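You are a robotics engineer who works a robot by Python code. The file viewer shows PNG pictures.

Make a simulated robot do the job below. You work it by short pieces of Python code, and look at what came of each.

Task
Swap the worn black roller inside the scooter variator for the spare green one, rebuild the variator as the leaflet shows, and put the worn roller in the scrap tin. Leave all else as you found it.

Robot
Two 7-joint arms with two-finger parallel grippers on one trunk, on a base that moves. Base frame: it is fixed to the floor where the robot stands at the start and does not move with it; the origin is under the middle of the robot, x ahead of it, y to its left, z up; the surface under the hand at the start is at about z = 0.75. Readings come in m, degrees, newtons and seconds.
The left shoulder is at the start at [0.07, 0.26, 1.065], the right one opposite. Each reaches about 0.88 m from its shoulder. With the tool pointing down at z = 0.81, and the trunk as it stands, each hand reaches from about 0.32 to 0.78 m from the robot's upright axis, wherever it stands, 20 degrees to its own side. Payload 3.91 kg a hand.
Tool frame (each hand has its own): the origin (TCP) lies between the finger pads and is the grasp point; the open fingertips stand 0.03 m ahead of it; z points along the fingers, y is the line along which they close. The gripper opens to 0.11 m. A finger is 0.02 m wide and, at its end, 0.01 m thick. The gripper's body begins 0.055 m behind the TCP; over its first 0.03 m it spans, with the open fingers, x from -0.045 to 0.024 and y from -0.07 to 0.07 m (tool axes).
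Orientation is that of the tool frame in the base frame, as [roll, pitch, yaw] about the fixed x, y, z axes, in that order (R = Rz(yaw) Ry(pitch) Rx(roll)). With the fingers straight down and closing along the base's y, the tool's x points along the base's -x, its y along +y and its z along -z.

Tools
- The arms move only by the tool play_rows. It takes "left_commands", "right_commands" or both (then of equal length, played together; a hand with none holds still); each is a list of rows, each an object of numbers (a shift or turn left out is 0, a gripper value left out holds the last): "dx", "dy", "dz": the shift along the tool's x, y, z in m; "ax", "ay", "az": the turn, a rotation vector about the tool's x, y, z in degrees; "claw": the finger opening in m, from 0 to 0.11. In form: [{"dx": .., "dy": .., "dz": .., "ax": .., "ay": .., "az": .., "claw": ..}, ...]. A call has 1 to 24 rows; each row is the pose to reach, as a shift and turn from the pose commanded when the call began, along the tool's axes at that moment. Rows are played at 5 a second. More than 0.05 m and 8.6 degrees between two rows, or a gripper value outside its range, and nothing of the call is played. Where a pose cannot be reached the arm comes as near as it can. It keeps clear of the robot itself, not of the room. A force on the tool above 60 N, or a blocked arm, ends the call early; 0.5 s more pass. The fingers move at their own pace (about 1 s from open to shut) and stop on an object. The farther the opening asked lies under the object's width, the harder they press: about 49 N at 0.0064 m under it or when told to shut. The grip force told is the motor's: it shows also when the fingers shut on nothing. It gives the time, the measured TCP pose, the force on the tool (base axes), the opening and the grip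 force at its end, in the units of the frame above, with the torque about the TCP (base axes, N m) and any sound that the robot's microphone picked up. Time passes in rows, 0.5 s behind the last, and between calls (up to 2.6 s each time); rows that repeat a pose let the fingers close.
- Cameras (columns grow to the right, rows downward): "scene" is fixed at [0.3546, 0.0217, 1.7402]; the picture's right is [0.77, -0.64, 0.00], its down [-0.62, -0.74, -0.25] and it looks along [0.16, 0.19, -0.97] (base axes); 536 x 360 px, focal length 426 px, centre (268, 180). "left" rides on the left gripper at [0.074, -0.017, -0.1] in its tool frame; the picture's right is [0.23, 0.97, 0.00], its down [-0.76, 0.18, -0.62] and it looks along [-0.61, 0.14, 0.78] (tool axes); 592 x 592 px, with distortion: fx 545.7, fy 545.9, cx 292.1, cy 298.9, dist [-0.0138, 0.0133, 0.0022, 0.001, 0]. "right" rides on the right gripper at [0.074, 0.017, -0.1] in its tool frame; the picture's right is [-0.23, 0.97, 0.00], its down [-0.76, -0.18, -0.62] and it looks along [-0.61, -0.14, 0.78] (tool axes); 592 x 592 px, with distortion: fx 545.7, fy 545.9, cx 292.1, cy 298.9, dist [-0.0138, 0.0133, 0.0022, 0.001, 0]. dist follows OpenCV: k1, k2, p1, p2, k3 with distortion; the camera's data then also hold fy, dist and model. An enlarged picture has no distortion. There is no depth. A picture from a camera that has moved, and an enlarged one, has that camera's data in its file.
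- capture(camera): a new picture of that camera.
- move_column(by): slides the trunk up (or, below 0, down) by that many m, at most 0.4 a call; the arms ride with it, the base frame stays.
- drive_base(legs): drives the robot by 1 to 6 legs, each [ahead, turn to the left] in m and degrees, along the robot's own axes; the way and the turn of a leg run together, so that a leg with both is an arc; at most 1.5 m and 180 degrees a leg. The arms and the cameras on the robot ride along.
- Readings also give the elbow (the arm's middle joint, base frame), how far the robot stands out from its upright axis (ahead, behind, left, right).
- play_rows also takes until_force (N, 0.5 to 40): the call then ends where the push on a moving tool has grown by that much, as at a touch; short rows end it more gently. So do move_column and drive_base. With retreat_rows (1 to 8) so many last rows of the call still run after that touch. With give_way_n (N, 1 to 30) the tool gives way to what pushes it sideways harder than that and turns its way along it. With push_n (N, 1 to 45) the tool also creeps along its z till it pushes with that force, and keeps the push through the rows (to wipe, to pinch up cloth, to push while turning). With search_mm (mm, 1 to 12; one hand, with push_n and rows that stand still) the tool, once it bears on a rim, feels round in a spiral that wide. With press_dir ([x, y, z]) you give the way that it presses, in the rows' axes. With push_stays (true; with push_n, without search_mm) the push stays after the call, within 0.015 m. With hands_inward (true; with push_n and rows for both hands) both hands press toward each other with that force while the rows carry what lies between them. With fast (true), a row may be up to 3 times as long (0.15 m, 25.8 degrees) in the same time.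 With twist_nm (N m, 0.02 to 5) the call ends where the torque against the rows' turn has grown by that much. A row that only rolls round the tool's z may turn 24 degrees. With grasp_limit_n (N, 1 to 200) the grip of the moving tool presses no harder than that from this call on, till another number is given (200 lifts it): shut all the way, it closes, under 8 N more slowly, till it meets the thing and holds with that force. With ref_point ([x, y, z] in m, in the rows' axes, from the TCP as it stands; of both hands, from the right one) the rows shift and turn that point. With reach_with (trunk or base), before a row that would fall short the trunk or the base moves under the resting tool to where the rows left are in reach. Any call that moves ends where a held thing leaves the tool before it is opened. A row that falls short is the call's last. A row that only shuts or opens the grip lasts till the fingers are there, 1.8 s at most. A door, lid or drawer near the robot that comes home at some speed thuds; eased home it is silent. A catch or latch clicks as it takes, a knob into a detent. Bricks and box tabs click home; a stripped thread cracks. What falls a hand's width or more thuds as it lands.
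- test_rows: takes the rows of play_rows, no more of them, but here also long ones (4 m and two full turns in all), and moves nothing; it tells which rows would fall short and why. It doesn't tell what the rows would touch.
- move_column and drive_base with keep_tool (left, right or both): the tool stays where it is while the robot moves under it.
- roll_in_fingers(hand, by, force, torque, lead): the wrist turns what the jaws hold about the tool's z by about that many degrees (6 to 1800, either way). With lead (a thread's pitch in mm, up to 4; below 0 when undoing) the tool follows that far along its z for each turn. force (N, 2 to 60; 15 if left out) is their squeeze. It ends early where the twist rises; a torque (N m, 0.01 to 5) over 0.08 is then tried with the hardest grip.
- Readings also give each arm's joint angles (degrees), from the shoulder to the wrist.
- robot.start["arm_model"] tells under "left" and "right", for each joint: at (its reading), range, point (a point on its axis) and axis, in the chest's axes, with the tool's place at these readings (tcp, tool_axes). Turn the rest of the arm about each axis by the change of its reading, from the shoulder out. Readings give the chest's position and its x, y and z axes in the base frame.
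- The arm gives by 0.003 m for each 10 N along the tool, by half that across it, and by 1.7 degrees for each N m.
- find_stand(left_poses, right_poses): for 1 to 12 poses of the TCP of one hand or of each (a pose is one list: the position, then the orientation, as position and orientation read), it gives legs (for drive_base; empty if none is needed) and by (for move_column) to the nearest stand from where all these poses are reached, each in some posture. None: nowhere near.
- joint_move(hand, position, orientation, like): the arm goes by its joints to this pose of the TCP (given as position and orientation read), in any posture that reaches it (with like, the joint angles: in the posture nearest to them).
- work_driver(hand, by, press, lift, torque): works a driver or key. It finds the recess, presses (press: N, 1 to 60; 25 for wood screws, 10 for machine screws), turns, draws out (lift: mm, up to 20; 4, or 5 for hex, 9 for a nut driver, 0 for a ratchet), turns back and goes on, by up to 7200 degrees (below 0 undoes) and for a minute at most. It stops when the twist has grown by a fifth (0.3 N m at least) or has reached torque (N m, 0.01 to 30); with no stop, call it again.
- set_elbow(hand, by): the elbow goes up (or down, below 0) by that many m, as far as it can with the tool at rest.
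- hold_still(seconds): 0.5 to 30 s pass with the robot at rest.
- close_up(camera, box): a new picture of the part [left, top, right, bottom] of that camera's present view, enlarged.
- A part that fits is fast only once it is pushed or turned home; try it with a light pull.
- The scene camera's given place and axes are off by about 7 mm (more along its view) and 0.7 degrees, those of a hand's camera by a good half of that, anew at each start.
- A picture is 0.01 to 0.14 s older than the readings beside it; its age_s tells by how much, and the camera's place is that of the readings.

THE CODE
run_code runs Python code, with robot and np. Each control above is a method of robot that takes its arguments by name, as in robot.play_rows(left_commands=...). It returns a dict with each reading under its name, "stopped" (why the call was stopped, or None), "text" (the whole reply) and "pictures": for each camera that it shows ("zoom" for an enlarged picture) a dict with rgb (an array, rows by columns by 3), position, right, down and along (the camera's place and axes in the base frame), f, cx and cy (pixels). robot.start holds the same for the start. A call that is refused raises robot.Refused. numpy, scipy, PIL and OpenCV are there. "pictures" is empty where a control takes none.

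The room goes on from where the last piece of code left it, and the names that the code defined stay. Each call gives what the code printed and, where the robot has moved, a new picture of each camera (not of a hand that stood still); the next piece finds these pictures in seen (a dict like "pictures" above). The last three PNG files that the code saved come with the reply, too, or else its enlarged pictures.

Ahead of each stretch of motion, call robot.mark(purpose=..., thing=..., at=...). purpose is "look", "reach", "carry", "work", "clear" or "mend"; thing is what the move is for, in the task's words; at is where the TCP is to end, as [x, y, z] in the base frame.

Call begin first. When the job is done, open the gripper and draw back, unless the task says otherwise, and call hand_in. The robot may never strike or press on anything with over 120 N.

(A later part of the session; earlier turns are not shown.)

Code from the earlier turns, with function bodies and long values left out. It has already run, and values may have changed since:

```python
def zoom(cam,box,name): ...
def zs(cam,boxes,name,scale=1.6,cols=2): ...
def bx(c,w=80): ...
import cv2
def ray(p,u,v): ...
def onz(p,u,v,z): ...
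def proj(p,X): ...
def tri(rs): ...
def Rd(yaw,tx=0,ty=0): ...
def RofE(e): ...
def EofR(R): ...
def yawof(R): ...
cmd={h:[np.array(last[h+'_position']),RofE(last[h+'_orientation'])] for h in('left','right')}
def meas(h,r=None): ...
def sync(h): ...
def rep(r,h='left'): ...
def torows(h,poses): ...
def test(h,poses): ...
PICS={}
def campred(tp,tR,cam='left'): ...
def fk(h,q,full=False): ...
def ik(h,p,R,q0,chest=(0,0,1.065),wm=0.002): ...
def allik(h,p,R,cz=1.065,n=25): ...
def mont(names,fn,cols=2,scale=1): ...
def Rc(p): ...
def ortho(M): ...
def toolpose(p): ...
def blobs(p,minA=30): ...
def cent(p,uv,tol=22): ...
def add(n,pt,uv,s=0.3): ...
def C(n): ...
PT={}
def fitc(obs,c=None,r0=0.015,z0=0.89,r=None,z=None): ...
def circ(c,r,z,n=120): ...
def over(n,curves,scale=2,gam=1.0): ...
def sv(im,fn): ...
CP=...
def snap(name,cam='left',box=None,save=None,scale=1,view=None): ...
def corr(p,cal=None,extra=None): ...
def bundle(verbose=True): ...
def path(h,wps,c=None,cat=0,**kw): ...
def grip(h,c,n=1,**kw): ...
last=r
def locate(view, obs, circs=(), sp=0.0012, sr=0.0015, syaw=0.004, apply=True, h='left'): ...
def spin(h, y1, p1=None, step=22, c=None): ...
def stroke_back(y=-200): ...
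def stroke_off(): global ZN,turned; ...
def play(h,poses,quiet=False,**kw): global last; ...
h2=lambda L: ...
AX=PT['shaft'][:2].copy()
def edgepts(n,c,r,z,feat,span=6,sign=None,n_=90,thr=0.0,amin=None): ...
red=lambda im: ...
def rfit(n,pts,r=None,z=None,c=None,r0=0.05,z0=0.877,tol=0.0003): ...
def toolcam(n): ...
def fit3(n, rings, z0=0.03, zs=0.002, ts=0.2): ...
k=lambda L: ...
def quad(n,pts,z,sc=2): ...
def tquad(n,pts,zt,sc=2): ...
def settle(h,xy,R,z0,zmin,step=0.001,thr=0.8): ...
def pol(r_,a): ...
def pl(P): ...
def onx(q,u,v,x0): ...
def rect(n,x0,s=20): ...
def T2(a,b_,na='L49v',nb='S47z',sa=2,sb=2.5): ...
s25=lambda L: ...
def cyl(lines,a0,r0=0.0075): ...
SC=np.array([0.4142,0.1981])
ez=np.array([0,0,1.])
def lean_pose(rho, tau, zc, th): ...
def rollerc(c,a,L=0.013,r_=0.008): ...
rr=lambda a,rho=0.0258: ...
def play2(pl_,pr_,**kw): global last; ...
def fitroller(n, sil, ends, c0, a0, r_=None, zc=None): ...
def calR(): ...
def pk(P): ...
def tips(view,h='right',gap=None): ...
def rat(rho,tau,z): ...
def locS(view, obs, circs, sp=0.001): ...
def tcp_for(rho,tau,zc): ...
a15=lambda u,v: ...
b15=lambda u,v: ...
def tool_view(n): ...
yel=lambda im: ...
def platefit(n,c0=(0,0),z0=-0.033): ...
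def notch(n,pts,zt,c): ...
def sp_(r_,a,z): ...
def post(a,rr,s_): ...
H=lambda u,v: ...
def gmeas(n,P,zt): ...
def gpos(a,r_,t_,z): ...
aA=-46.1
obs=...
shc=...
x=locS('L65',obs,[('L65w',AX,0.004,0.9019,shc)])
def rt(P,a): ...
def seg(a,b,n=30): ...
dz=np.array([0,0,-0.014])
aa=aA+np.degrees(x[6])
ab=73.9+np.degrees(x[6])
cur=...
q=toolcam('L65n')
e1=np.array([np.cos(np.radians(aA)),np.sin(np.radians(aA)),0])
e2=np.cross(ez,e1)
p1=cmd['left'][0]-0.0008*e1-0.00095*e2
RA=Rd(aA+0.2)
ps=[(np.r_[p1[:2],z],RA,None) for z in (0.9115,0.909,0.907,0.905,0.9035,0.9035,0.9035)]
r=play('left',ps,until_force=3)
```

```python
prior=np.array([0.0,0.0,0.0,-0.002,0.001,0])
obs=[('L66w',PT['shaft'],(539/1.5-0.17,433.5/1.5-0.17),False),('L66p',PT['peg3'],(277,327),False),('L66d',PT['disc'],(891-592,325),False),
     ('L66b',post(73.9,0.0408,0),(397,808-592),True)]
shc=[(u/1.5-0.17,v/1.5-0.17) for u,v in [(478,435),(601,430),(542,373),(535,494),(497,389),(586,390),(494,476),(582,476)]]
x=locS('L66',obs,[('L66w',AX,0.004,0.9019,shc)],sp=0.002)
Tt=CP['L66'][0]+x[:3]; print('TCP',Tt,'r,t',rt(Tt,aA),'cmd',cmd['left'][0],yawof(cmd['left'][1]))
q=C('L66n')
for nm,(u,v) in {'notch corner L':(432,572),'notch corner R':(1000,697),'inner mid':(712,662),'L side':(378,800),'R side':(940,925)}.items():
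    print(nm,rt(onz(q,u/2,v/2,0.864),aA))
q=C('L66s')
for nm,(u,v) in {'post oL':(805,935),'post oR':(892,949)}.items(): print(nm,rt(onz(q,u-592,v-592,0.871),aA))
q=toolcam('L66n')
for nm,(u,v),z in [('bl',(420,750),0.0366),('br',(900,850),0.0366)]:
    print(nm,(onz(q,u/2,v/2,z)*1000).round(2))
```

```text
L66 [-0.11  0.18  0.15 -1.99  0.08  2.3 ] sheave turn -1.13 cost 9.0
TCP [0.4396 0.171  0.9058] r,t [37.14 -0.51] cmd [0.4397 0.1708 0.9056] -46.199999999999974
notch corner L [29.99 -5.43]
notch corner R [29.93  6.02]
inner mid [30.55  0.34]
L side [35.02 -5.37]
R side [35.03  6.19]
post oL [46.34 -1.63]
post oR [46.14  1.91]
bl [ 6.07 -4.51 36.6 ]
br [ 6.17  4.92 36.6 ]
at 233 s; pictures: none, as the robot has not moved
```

```python
for n,pts,nt in [('L65b',[(527,36),(530,122),(316,190),(308,108)],[(93,55),(129,302),(432,203)]),('L66b',[(506,733-592),(510,815-592),(283,884-592),(279,800-592)],[(58,715-592),(89,972-592),(407,872-592)])]:
    q=C(n); P=np.array([onz(q,u,v,0.8707) for u,v in pts]); print(n,'post B',[list(rt(p_,73.9)) for p_ in P],'c',rt(P.mean(0),73.9),'in A frame',rt(P.mean(0),aA))
    print('   notch',[list(rt(onz(q,u,v,0.864),73.9)) for u,v in nt])
snap('L66f','left',None)
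snap('L66r','left',[130,0,270,220],'a.png',1.5)
snap('S72','scene',bx((236,203),80),'b.png',1.5)
```

```text
L65b post B [[np.float64(45.86), np.float64(1.83)], [np.float64(45.8), np.float64(-1.82)], [np.float64(36.17), np.float64(-1.93)], [np.float64(36.15), np.float64(1.66)]] c [40.99 -0.06] in A frame [-20.44  35.53]
   notch [[np.float64(28.12), np.float64(5.1)], [np.float64(28.28), np.float64(-6.39)], [np.float64(42.98), np.float64(-6.05)]]
L66b post B [[np.float64(45.66), np.float64(0.81)], [np.float64(45.72), np.float64(-2.62)], [np.float64(35.99), np.float64(-2.71)], [np.float64(36.09), np.float64(0.85)]] c [40.86 -0.92] in A frame [-19.64  35.85]
   notch [[np.float64(28.41), np.float64(5.27)], [np.float64(28.45), np.float64(-6.28)], [np.float64(43.12), np.float64(-5.97)]]
at 233 s; pictures: a.png, b.png
```

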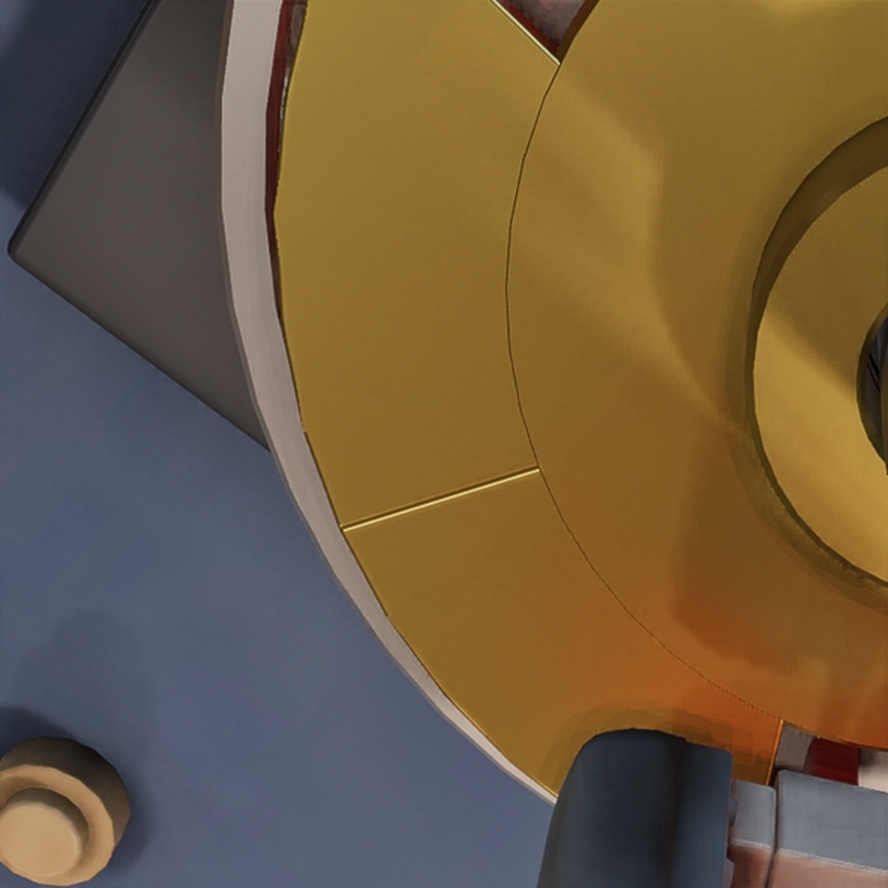

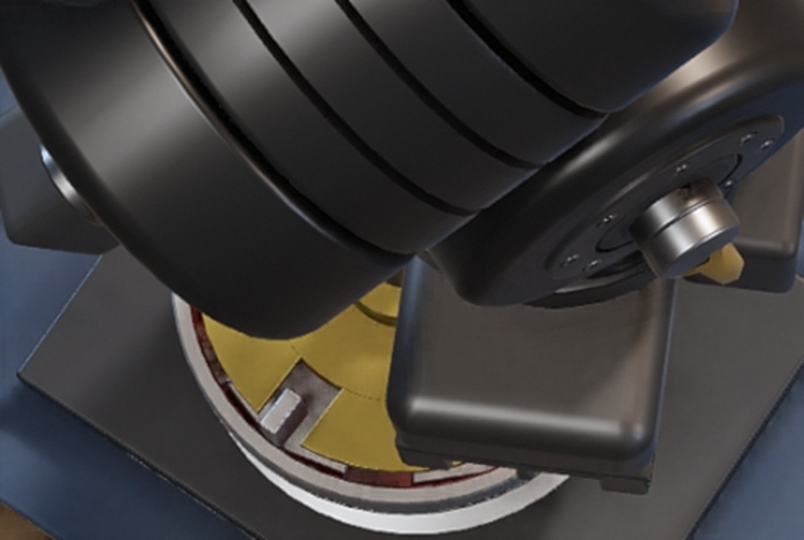

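```python
r=robot.hold_still(seconds=1.0); print({k:v for k,v in r.items() if 'left' in k and ('force' in k or 'position' in k or 'torque' in k)})
a=PICS['S71']['rgb']; b=PICS['S72']['rgb']
sv(np.hstack([cv2.resize(a[180:340,140:400],None,fx=2.5,fy=2.5,interpolation=cv2.INTER_CUBIC),cv2.resize(b[180:340,140:400],None,fx=2.5,fy=2.5,interpolation=cv2.INTER_CUBIC)]),'a.png')
def rectify(n,z,c,half=0.056,res=0.0001,a=0):
    q=C(n); N=int(2*half/res); g=(np.arange(N)-N/2)*res
    e1=np.array([np.cos(np.radians(a)),np.sin(np.radians(a))]); e2=np.array([-e1[1],e1[0]])
    U,V=np.meshgrid(g,g); P=c+V[...,None]*e1+U[...,None]*e2
    uv=proj(q,np.c_[P.reshape(-1,2),np.full(N*N,z)]).reshape(N,N,2).astype(np.float32)
    return cv2.remap(q['rgb'],uv[...,0],uv[...,1],cv2.INTER_CUBIC)
A_=rectify('L65',0.864,SC,a=aA); B_=rectify('L66f',0.864,SC,a=aA)
g1=cv2.cvtColor(A_,cv2.COLOR_RGB2GRAY); g2=cv2.cvtColor(B_,cv2.COLOR_RGB2GRAY)
sv(np.dstack([g1,g2,g2]),'b.png')
```

```text
{'left_position': [0.4398, 0.1708, 0.9057], 'left_wrist_force': [0.0, -0.3, 0.8], 'left_mean force': [-0.07, 0.05, 1.06], 'left_torque': [0.0, -0.02, -0.02], 'left_grip_force': 12.7}
at 234 s; pictures: scene, a.png, b.png
```

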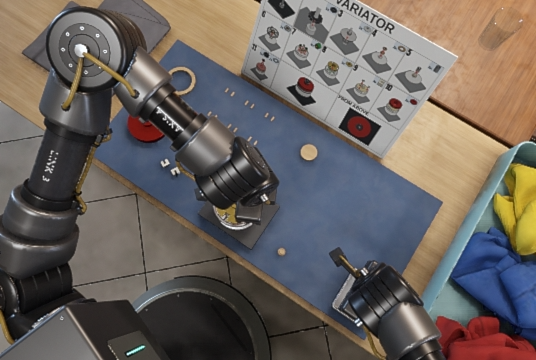

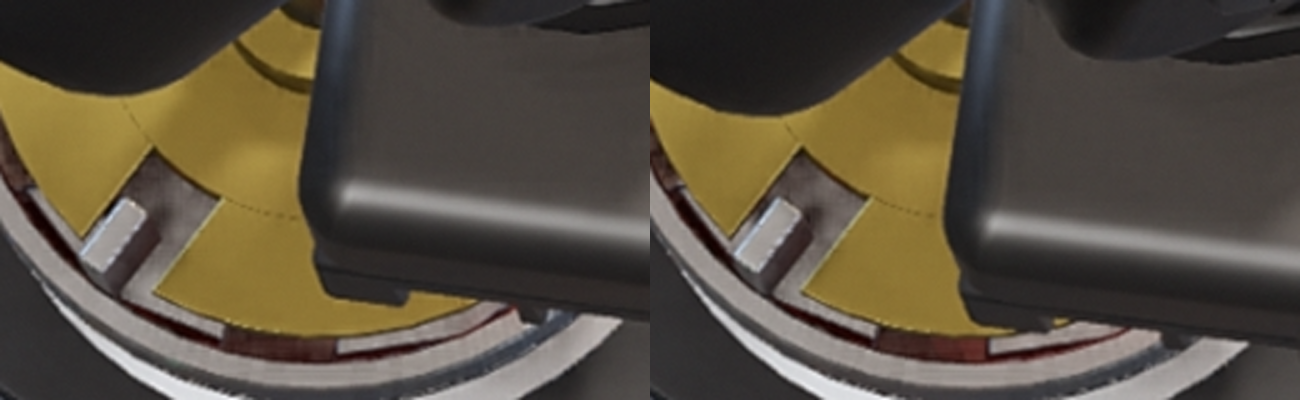

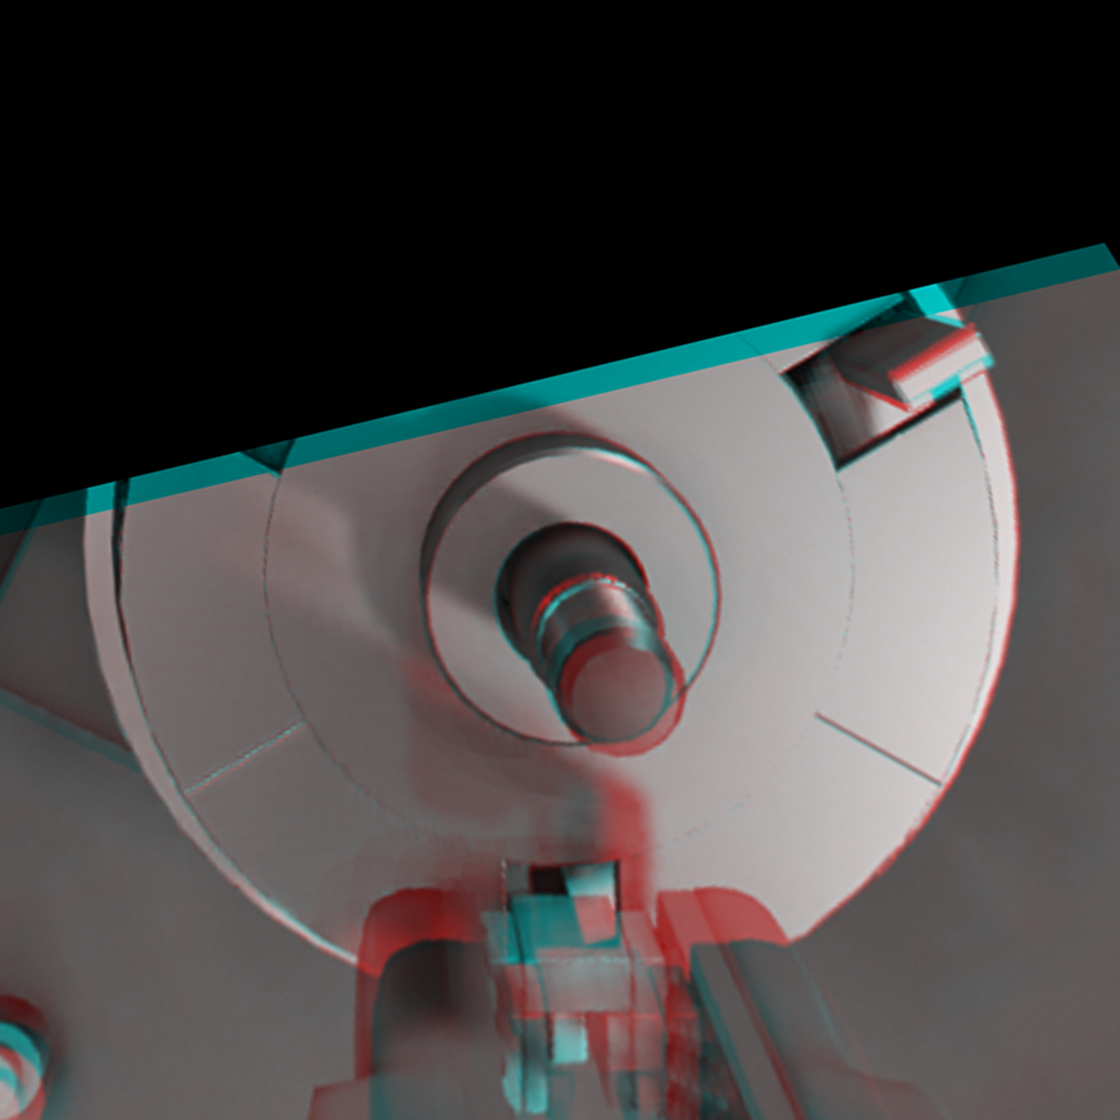

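```python
p0=cmd['left'][0].copy(); RA=cmd['left'][1]
p1=p0+0.00055*e2+0.00005*e1
robot.mark(purpose='mend',thing='first slide guide, centre its slot on the post',at=[float(p1[0]),float(p1[1]),0.904])
ps=[(np.r_[p0[:2],0.9075],RA,None),(np.r_[(p0[:2]+p1[:2])/2,0.9088],RA,None),(np.r_[p1[:2],0.9088],RA,None),(np.r_[p1[:2],0.9075],RA,None),(np.r_[p1[:2],0.906],RA,None)]+[(np.r_[p1[:2],0.9045],RA,None)]*4
r=play('left',ps)
print(r.get('left_mean force'))
snap('L67n','left',[255,140,335,220])
snap('L67w','left',[170,0,450,280],'b.png',1.5)
snap('L67p','left',[52,152,152,252])
snap('L67d','left',[465,290,565,390])
snap('L67b','left',[430,0,540,110])
snap('L67s','left',[255,195,335,275])
mont(['L67p','L67d','L67b','L67s'],'a.png',2)
```

```text
t 235.7 stop None | p [0.4407 0.1709 0.9049] yaw -46.2 z [-0.0026 -0.0049 -1.    ] F [-0.5, -0.3, 0.1] T [0.01, 0.02, -0.01] gap 0.0151 gf 13.4 q [123.8, 24.1, -115.9, 122.7, -64.1, 20.0, 140.1]
    ["left joints allow a turn about the tool's z of: [310.0, -30.0]"]
[-0.4, -0.21, -0.5]
at 236 s; pictures: scene, b.png, a.png
```

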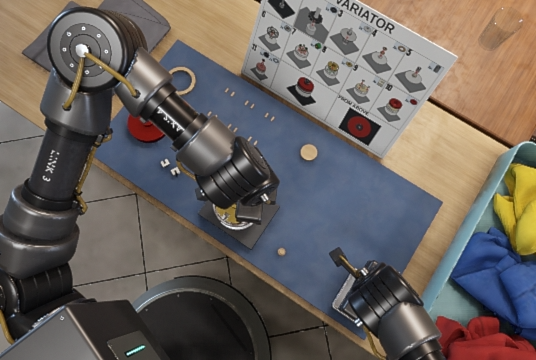

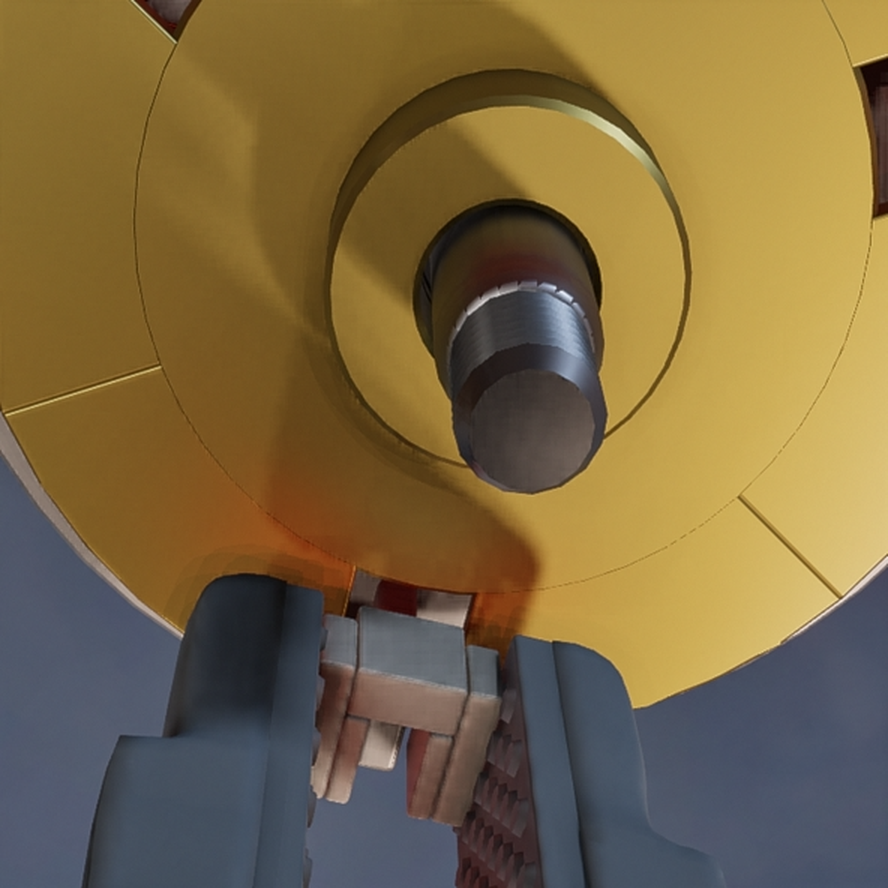

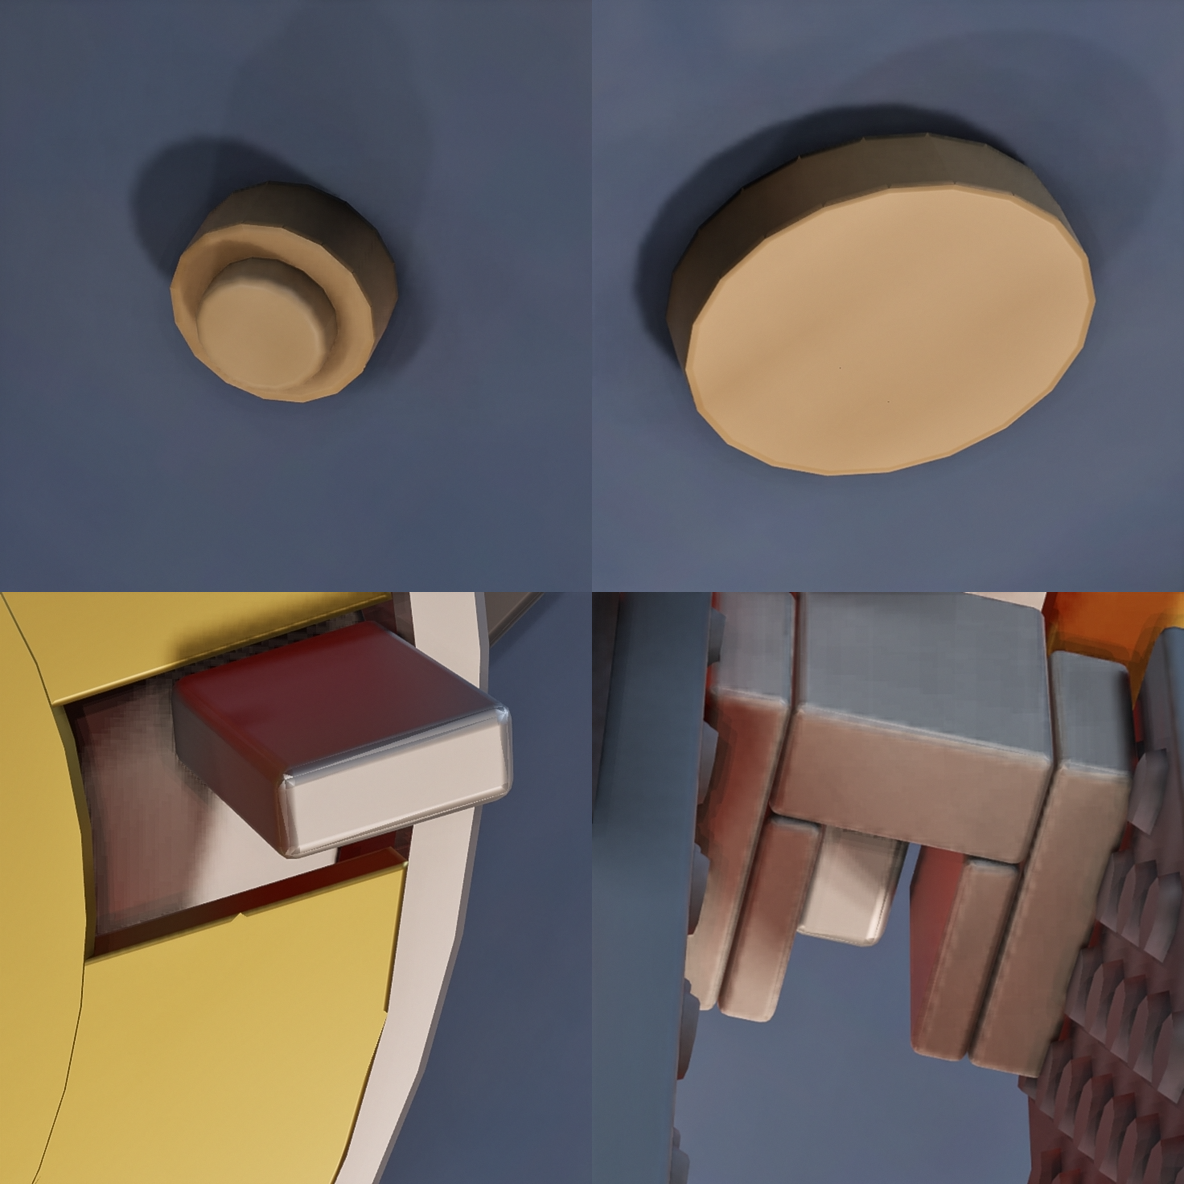

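```python
prior=np.array([0.0,0.0,0.0,-0.002,0.001,0.002])
obs=[('L67w',PT['shaft'],(532/1.5-0.17,430.5/1.5-0.17),False),('L67p',PT['peg3'],(262,327),False),('L67d',PT['disc'],(891-592,329.5),False),
     ('L67b',post(73.9,0.0408,0),(397,782-592),True)]
x=locS('L67',obs,[],sp=0.001)
Tt=CP['L67'][0]+x[:3]; print('TCP',Tt,'r,t',rt(Tt,aA),'cmd',cmd['left'][0],yawof(cmd['left'][1]))
q=C('L67w')
for nm,(u,v) in {'notch corner L':(355,567),'notch corner R':(476,593),'inner mid':(414,586),'L side':(345,614),'R side':(466,642)}.items():
    print(nm,rt(onz(q,u/1.5-0.17,v/1.5-0.17,0.864),aA))
q=C('L67s')
for nm,(u,v) in {'post oR':(878,948),'post R':(908,845)}.items(): print(nm,rt(onz(q,u-592,v-592,0.871),aA))
sv(cv2.resize(PICS['L67n']['rgb'],None,fx=2,fy=2,interpolation=cv2.INTER_CUBIC),'a.png')
```

```text
L67 [ 0.46 -0.07 -0.15 -2.03  0.27  3.71] sheave turn -0.24 cost 5.1
TCP [0.4406 0.1711 0.9043] r,t [37.78  0.28] cmd [0.4401 0.1711 0.9045] -46.199999999999974
notch corner L [30.01 -5.53]
notch corner R [29.88  5.75]
inner mid [30.55  0.1 ]
L side [34.79 -5.38]
R side [34.89  6.16]
post oR [46.    1.95]
post R [41.14  1.97]
at 236 s; pictures: a.png
```

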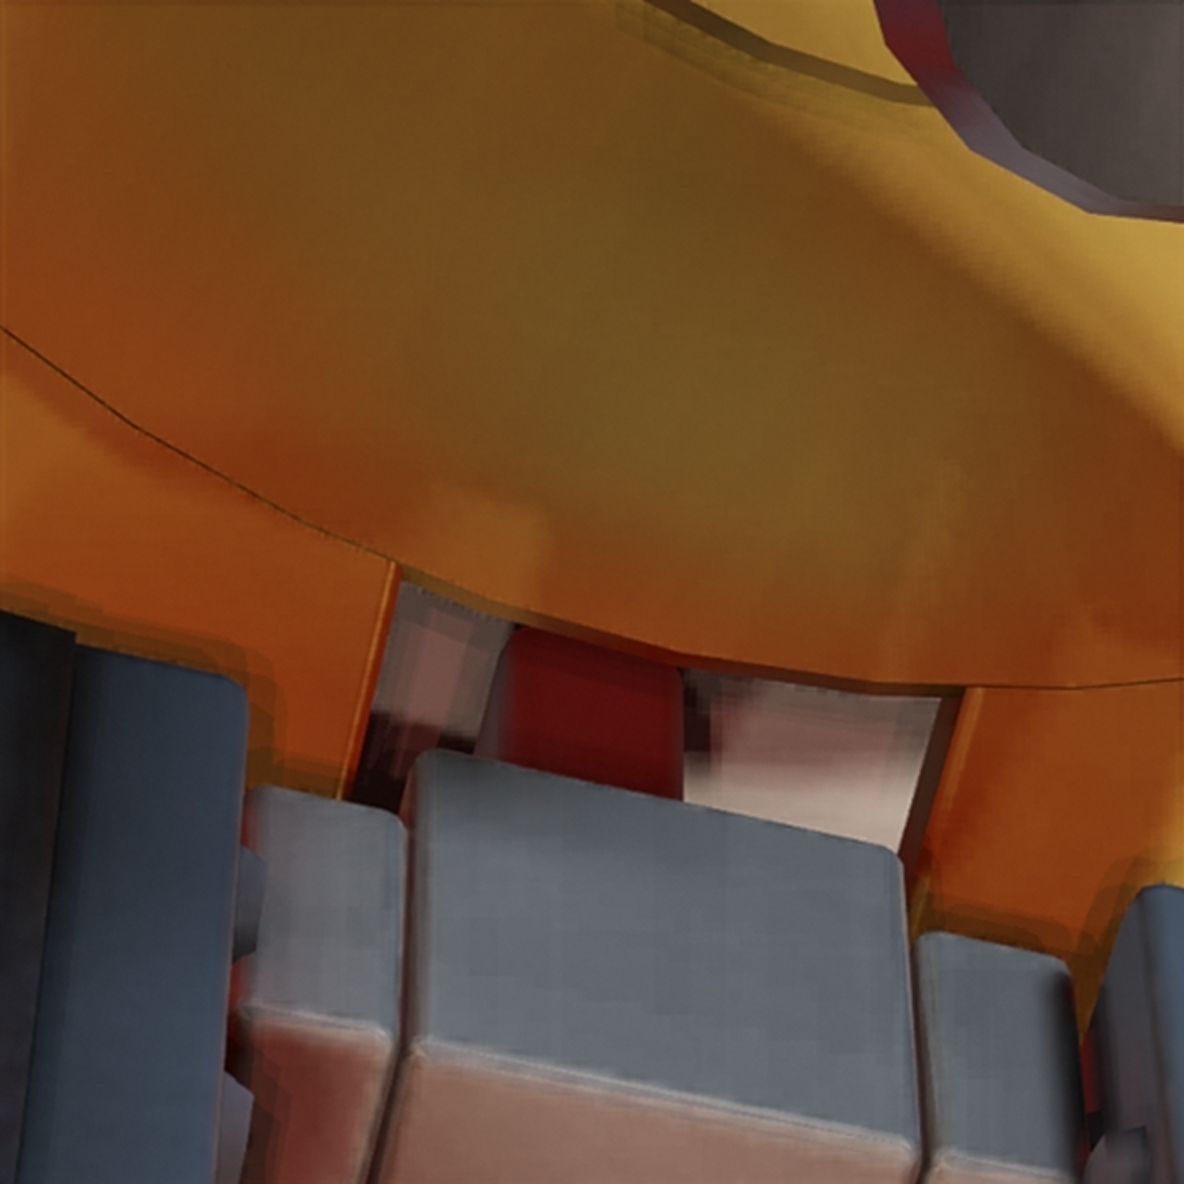

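```python
p1=cmd['left'][0]-0.00015*e1-0.00005*e2
robot.mark(purpose='carry',thing='first slide guide into the plate notch',at=[float(p1[0]),float(p1[1]),0.8975])
ps=[(np.r_[p1[:2],z],RA,None) for z in (0.903,0.901,0.8995,0.8983,0.8978,0.8978,0.8978,0.8978)]
r=play('left',ps)
print(r.get('left_mean force'))
snap('L68n','left',[255,150,335,230],'a.png',1.5)
snap('L68w','left',[170,0,450,280],'b.png',1.5)
snap('L68p','left',[47,157,147,257])
snap('L68d','left',[470,300,570,400])
snap('L68b','left',[440,0,550,110])
snap('L68s','left',[255,195,335,275])
mont(['L68p','L68d','L68b','L68s'],'c.png',2)
```

```text
t 237.4 stop None | p [0.4406 0.172  0.8987] yaw -46.1 z [-0.0013 -0.0037 -1.    ] F [-0.4, 0.6, 3.3] T [0.04, 0.01, 0.0] gap 0.0151 gf 13.2 q [123.0, 24.2, -116.1, 122.9, -64.0, 19.0, 140.2]
    ["left joints allow a turn about the tool's z of: [310.0, -30.0]"]
[-0.65, 0.36, 2.7]
at 237 s; pictures: scene, left, a.png, b.png, c.png
```

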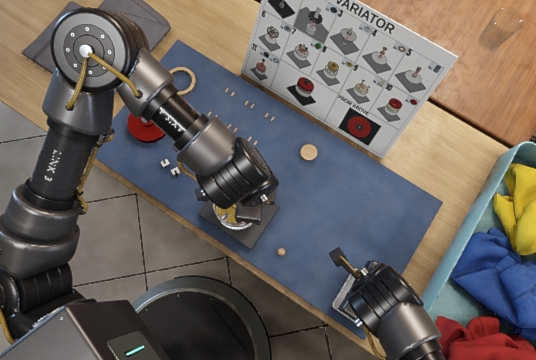

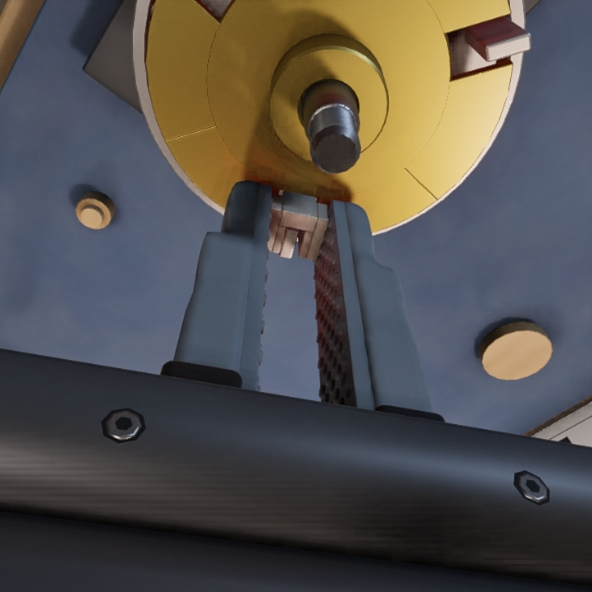

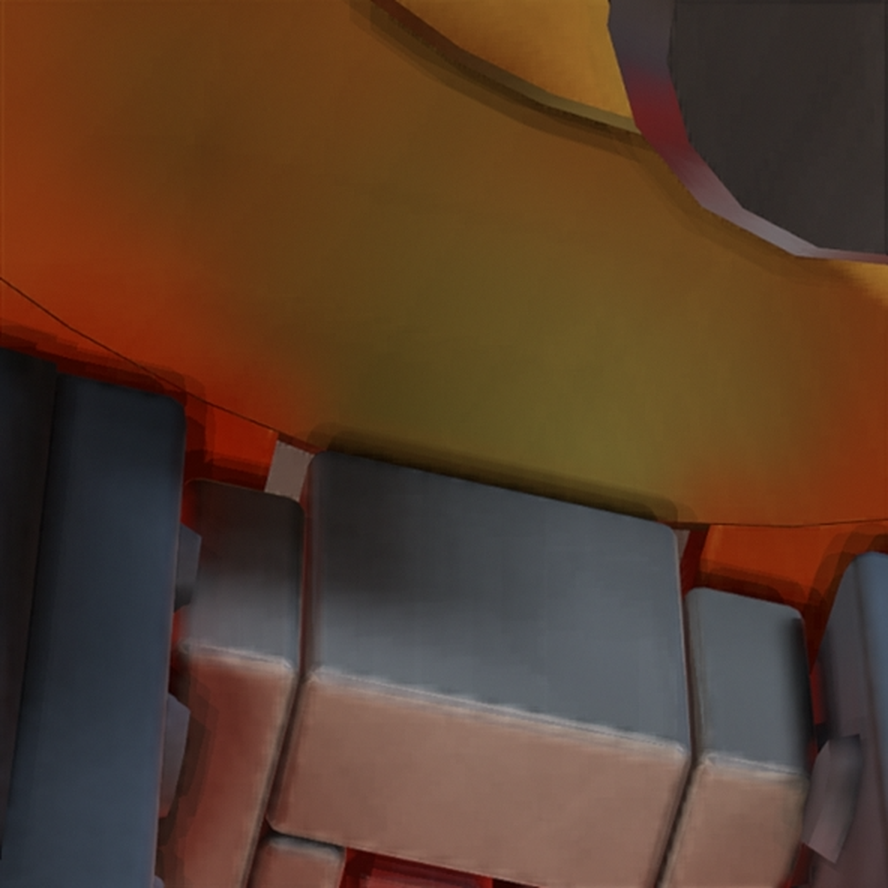

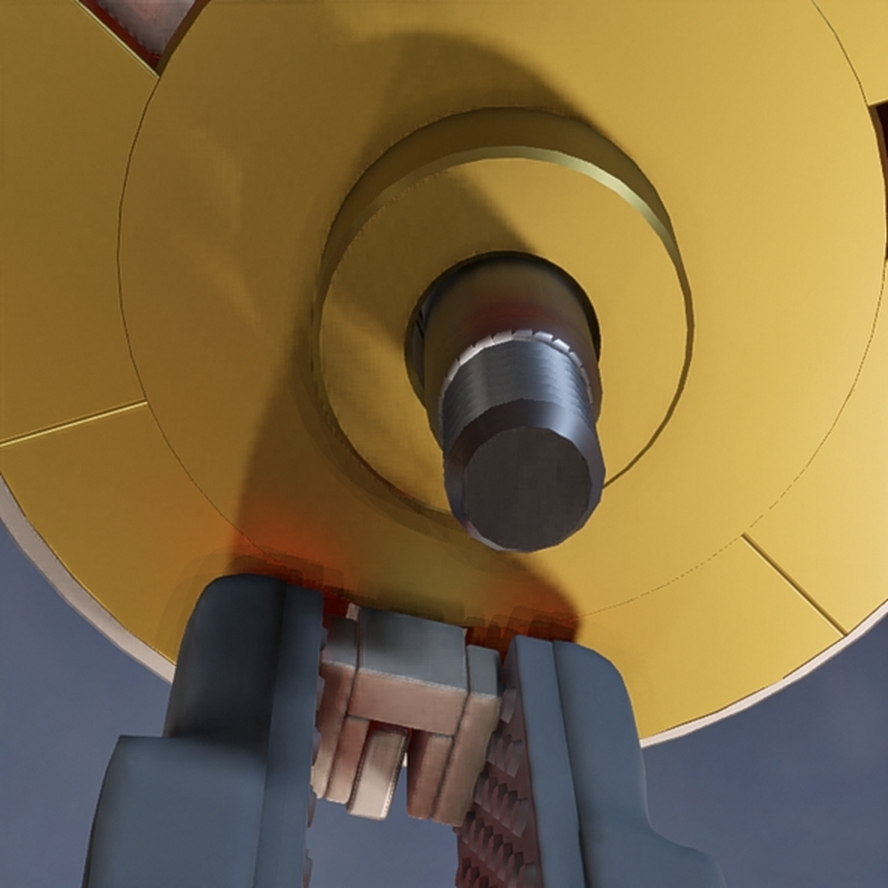

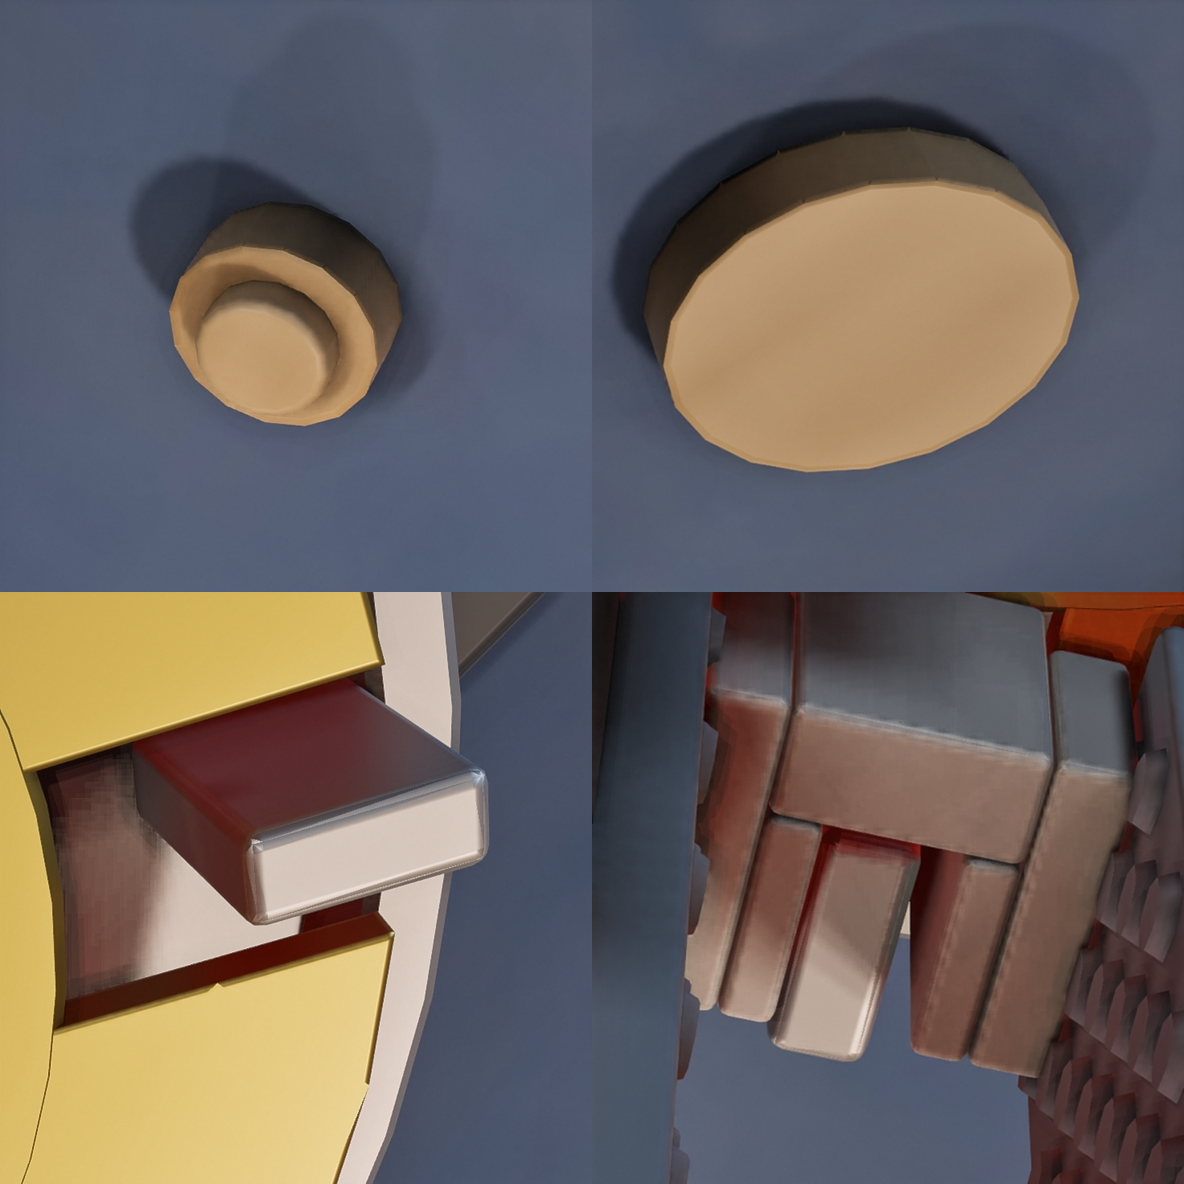

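```python
obs=[('L68w',PT['shaft'],(526.5/1.5-0.17,489/1.5-0.17),False),('L68p',PT['peg3'],(262,352),False),('L68d',PT['disc'],(871-592,325.5),False)]
x=locS('L68',obs,[],sp=0.001)
Tt=CP['L68'][0]+x[:3]; print('TCP',Tt,'r,t',rt(Tt,aA),'cmd',cmd['left'][0],yawof(cmd['left'][1]))
q=C('L68n')
for z in (0.864,0.863,0.862):
  for nm,(u,v) in {'notch corner L':(277,430),'notch corner R':(703,525),'blk L':(315,450),'blk R':(678,520)}.items():
    print(z,nm,rt(onz(q,u/1.5-0.17,v/1.5-0.17,z),aA))
q=C('L68s')
for nm,(u,v) in {'post oR':(862,1063),'post oL':(765,1045),'post iR':(922,853),'post iL':(825,835)}.items(): print(nm,rt(onz(q,u-592,v-592,0.871),aA))
snap('L68f','left',None)
A_=rectify('L65',0.864,SC,a=aA); B_=rectify('L68f',0.864,SC,a=aA)
g1=cv2.cvtColor(A_,cv2.COLOR_RGB2GRAY); g2=cv2.cvtColor(B_,cv2.COLOR_RGB2GRAY)
sv(np.dstack([g1,g2,g2]),'b.png')
```

```text
L68 [-0.06  1.12  0.21 -1.24  0.63  3.66] sheave turn 0.00 cost 5.0
TCP [0.4399 0.1723 0.898 ] r,t [36.4   0.68] cmd [0.44   0.1712 0.8978] -46.199999999999974
0.864 notch corner L [28.79 -5.38]
0.864 notch corner R [28.79  5.59]
0.864 blk L [29.1  -4.34]
0.864 blk R [28.8   4.95]
0.863 notch corner L [29.29 -5.3 ]
0.863 notch corner R [29.28  5.76]
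0.863 blk L [29.59 -4.25]
0.863 blk R [29.29  5.11]
0.862 notch corner L [29.78 -5.21]
0.862 notch corner R [29.77  5.92]
0.862 blk L [30.09 -4.16]
0.862 blk R [29.78  5.27]
post oR [45.94  2.1 ]
post oL [46.03 -1.72]
post iR [36.3   2.07]
post iL [36.42 -1.61]
at 237 s; pictures: b.png
```

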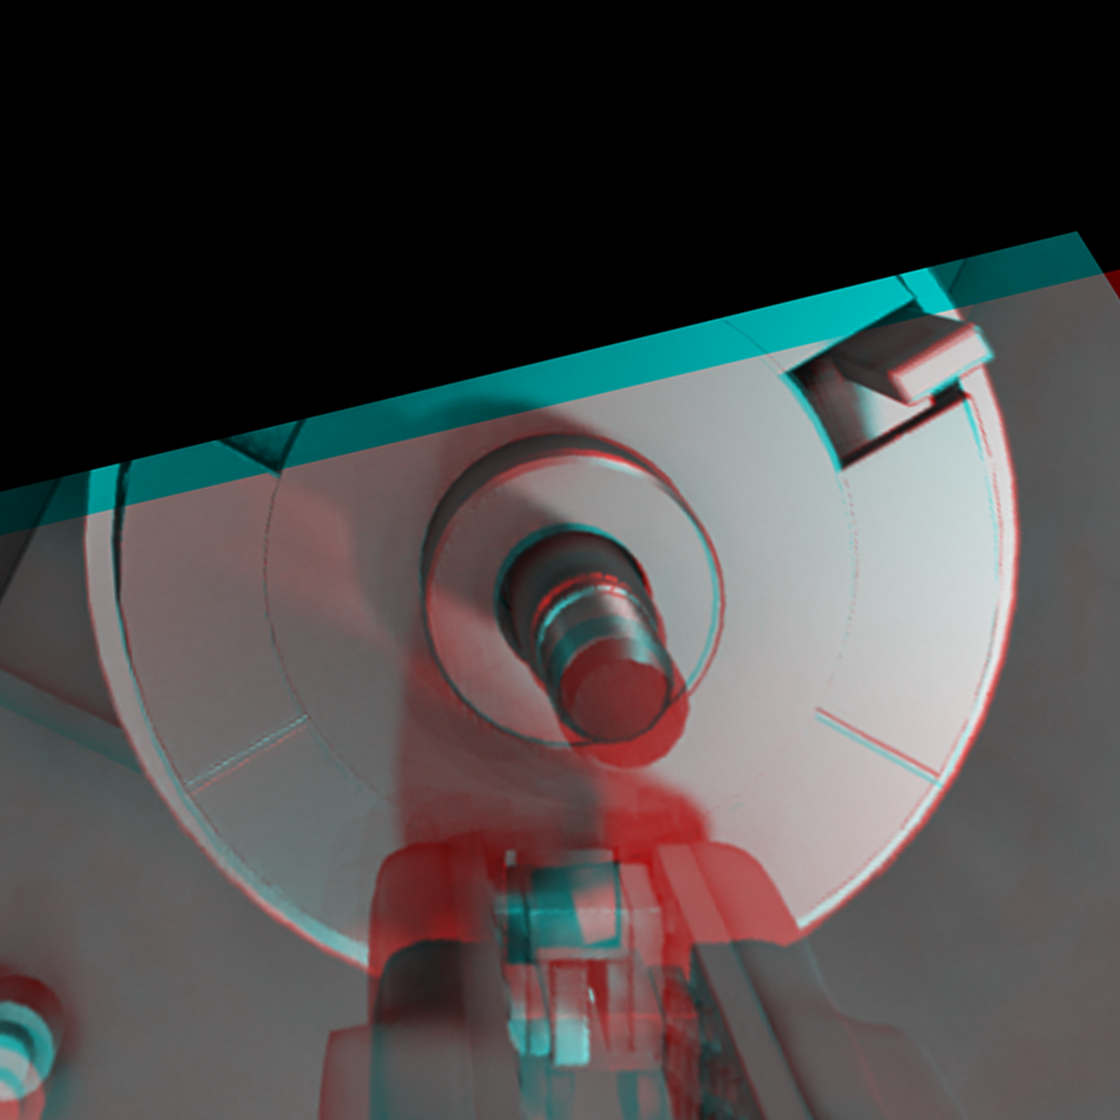

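```python
p0=cmd['left'][0].copy(); p1=p0+0.0012*e1-0.00035*e2
robot.mark(purpose='mend',thing='first slide guide, slide it outward into the notch',at=[float(p1[0]),float(p1[1]),0.8985])
ps=[(np.r_[(p0[:2]*2+p1[:2])/3,0.8988],RA,None),(np.r_[p1[:2],0.899],RA,None)]+[(np.r_[p1[:2],0.8985],RA,None)]*4
r=play('left',ps)
print(r.get('left_mean force'))
def gshots(k):
    snap(k+'n','left',[255,150,335,230],'a.png',1.5)
    snap(k+'w','left',[170,0,450,280],'b.png',1.5)
    snap(k+'p','left',[47,157,147,257])
    snap(k+'d','left',[470,300,570,400])
    snap(k+'b','left',[440,0,550,110])
    snap(k+'s','left',[255,195,335,275])
    snap(k+'f','left',None)
    mont([k+'p',k+'d',k+'b',k+'s'],'c.png',2)
gshots('L69')
```

```text
t 238.7 stop None | p [0.442  0.1696 0.8986] yaw -46.1 z [-0.0013 -0.0037 -1.    ] F [-0.7, -0.1, 0.6] T [0.02, 0.04, 0.0] gap 0.0151 gf 13.3 q [122.9, 24.0, -116.0, 122.8, -64.0, 19.0, 140.2]
    ["left joints allow a turn about the tool's z of: [310.0, -30.0]"]
[-0.01, 0.26, 0.14]
at 239 s; pictures: scene, a.png, b.png, c.png
```

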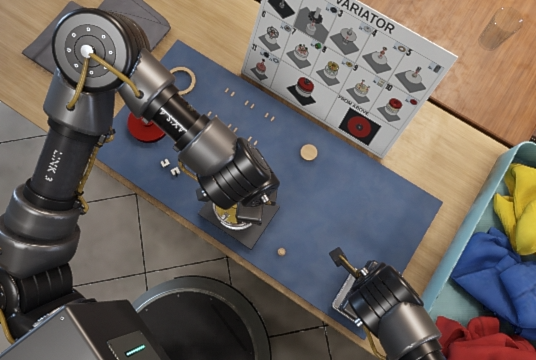

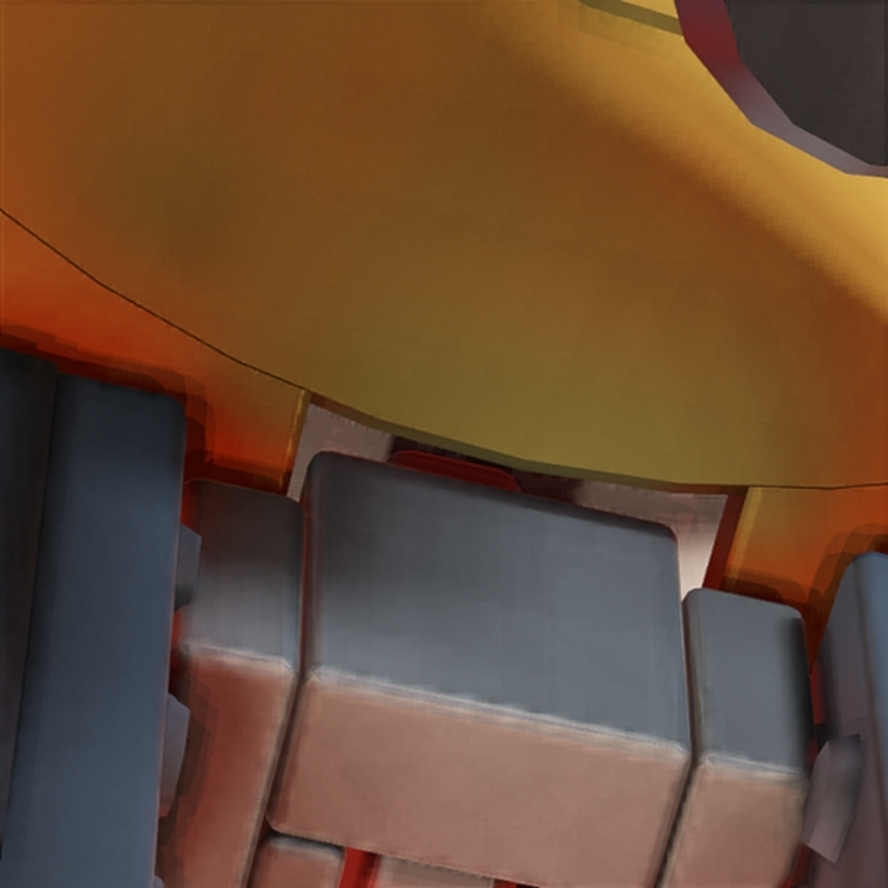

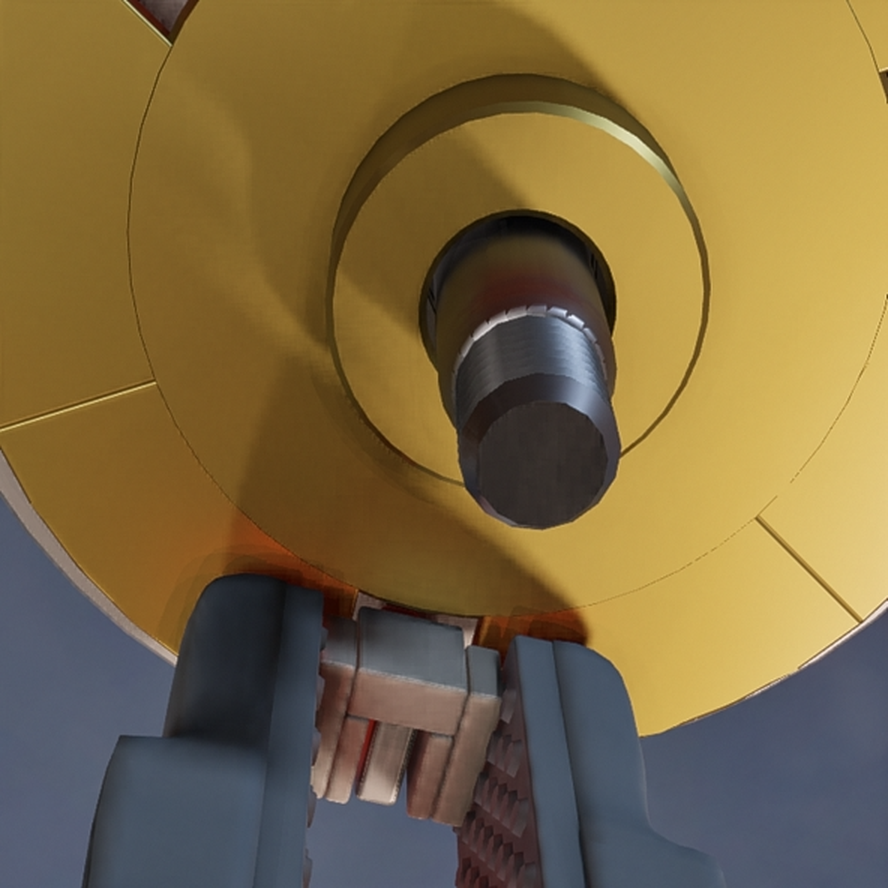

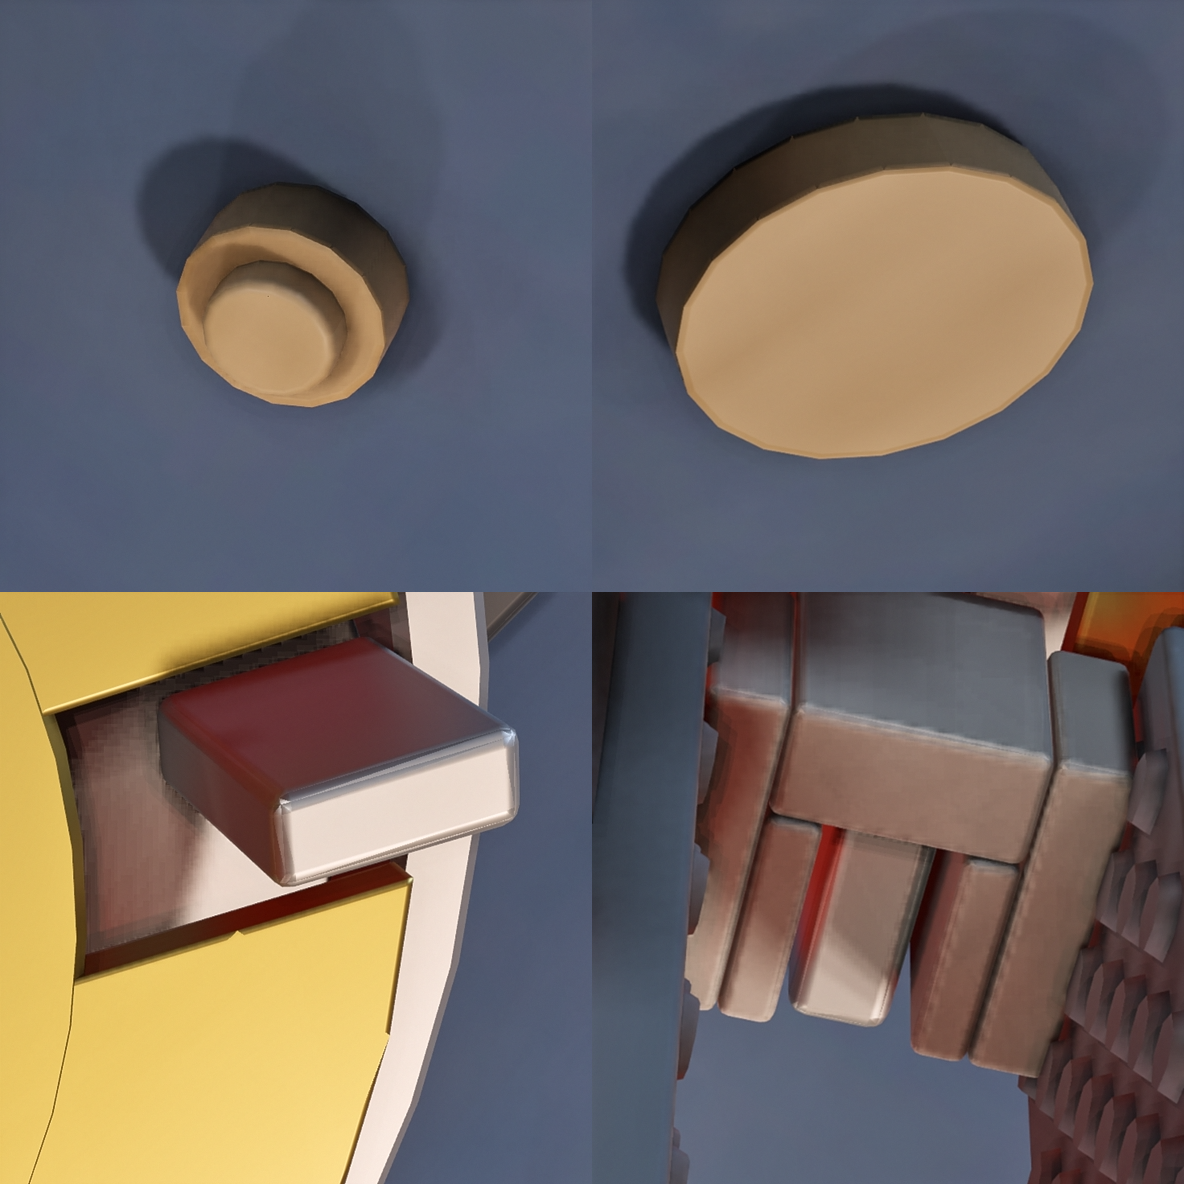

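```python
im=PICS['L64']['rgb'][60:170,205:315]; sv(cv2.resize(im,None,fx=8,fy=8,interpolation=cv2.INTER_CUBIC),'a.png')
print(CP['L64'])
```

```text
(array([0.3623, 0.3347, 0.7962]), array([[ 0.2011,  0.9796,  0.    ],
       [ 0.9796, -0.2011,  0.    ],
       [ 0.    ,  0.    , -1.    ]]))
at 239 s; pictures: a.png
```

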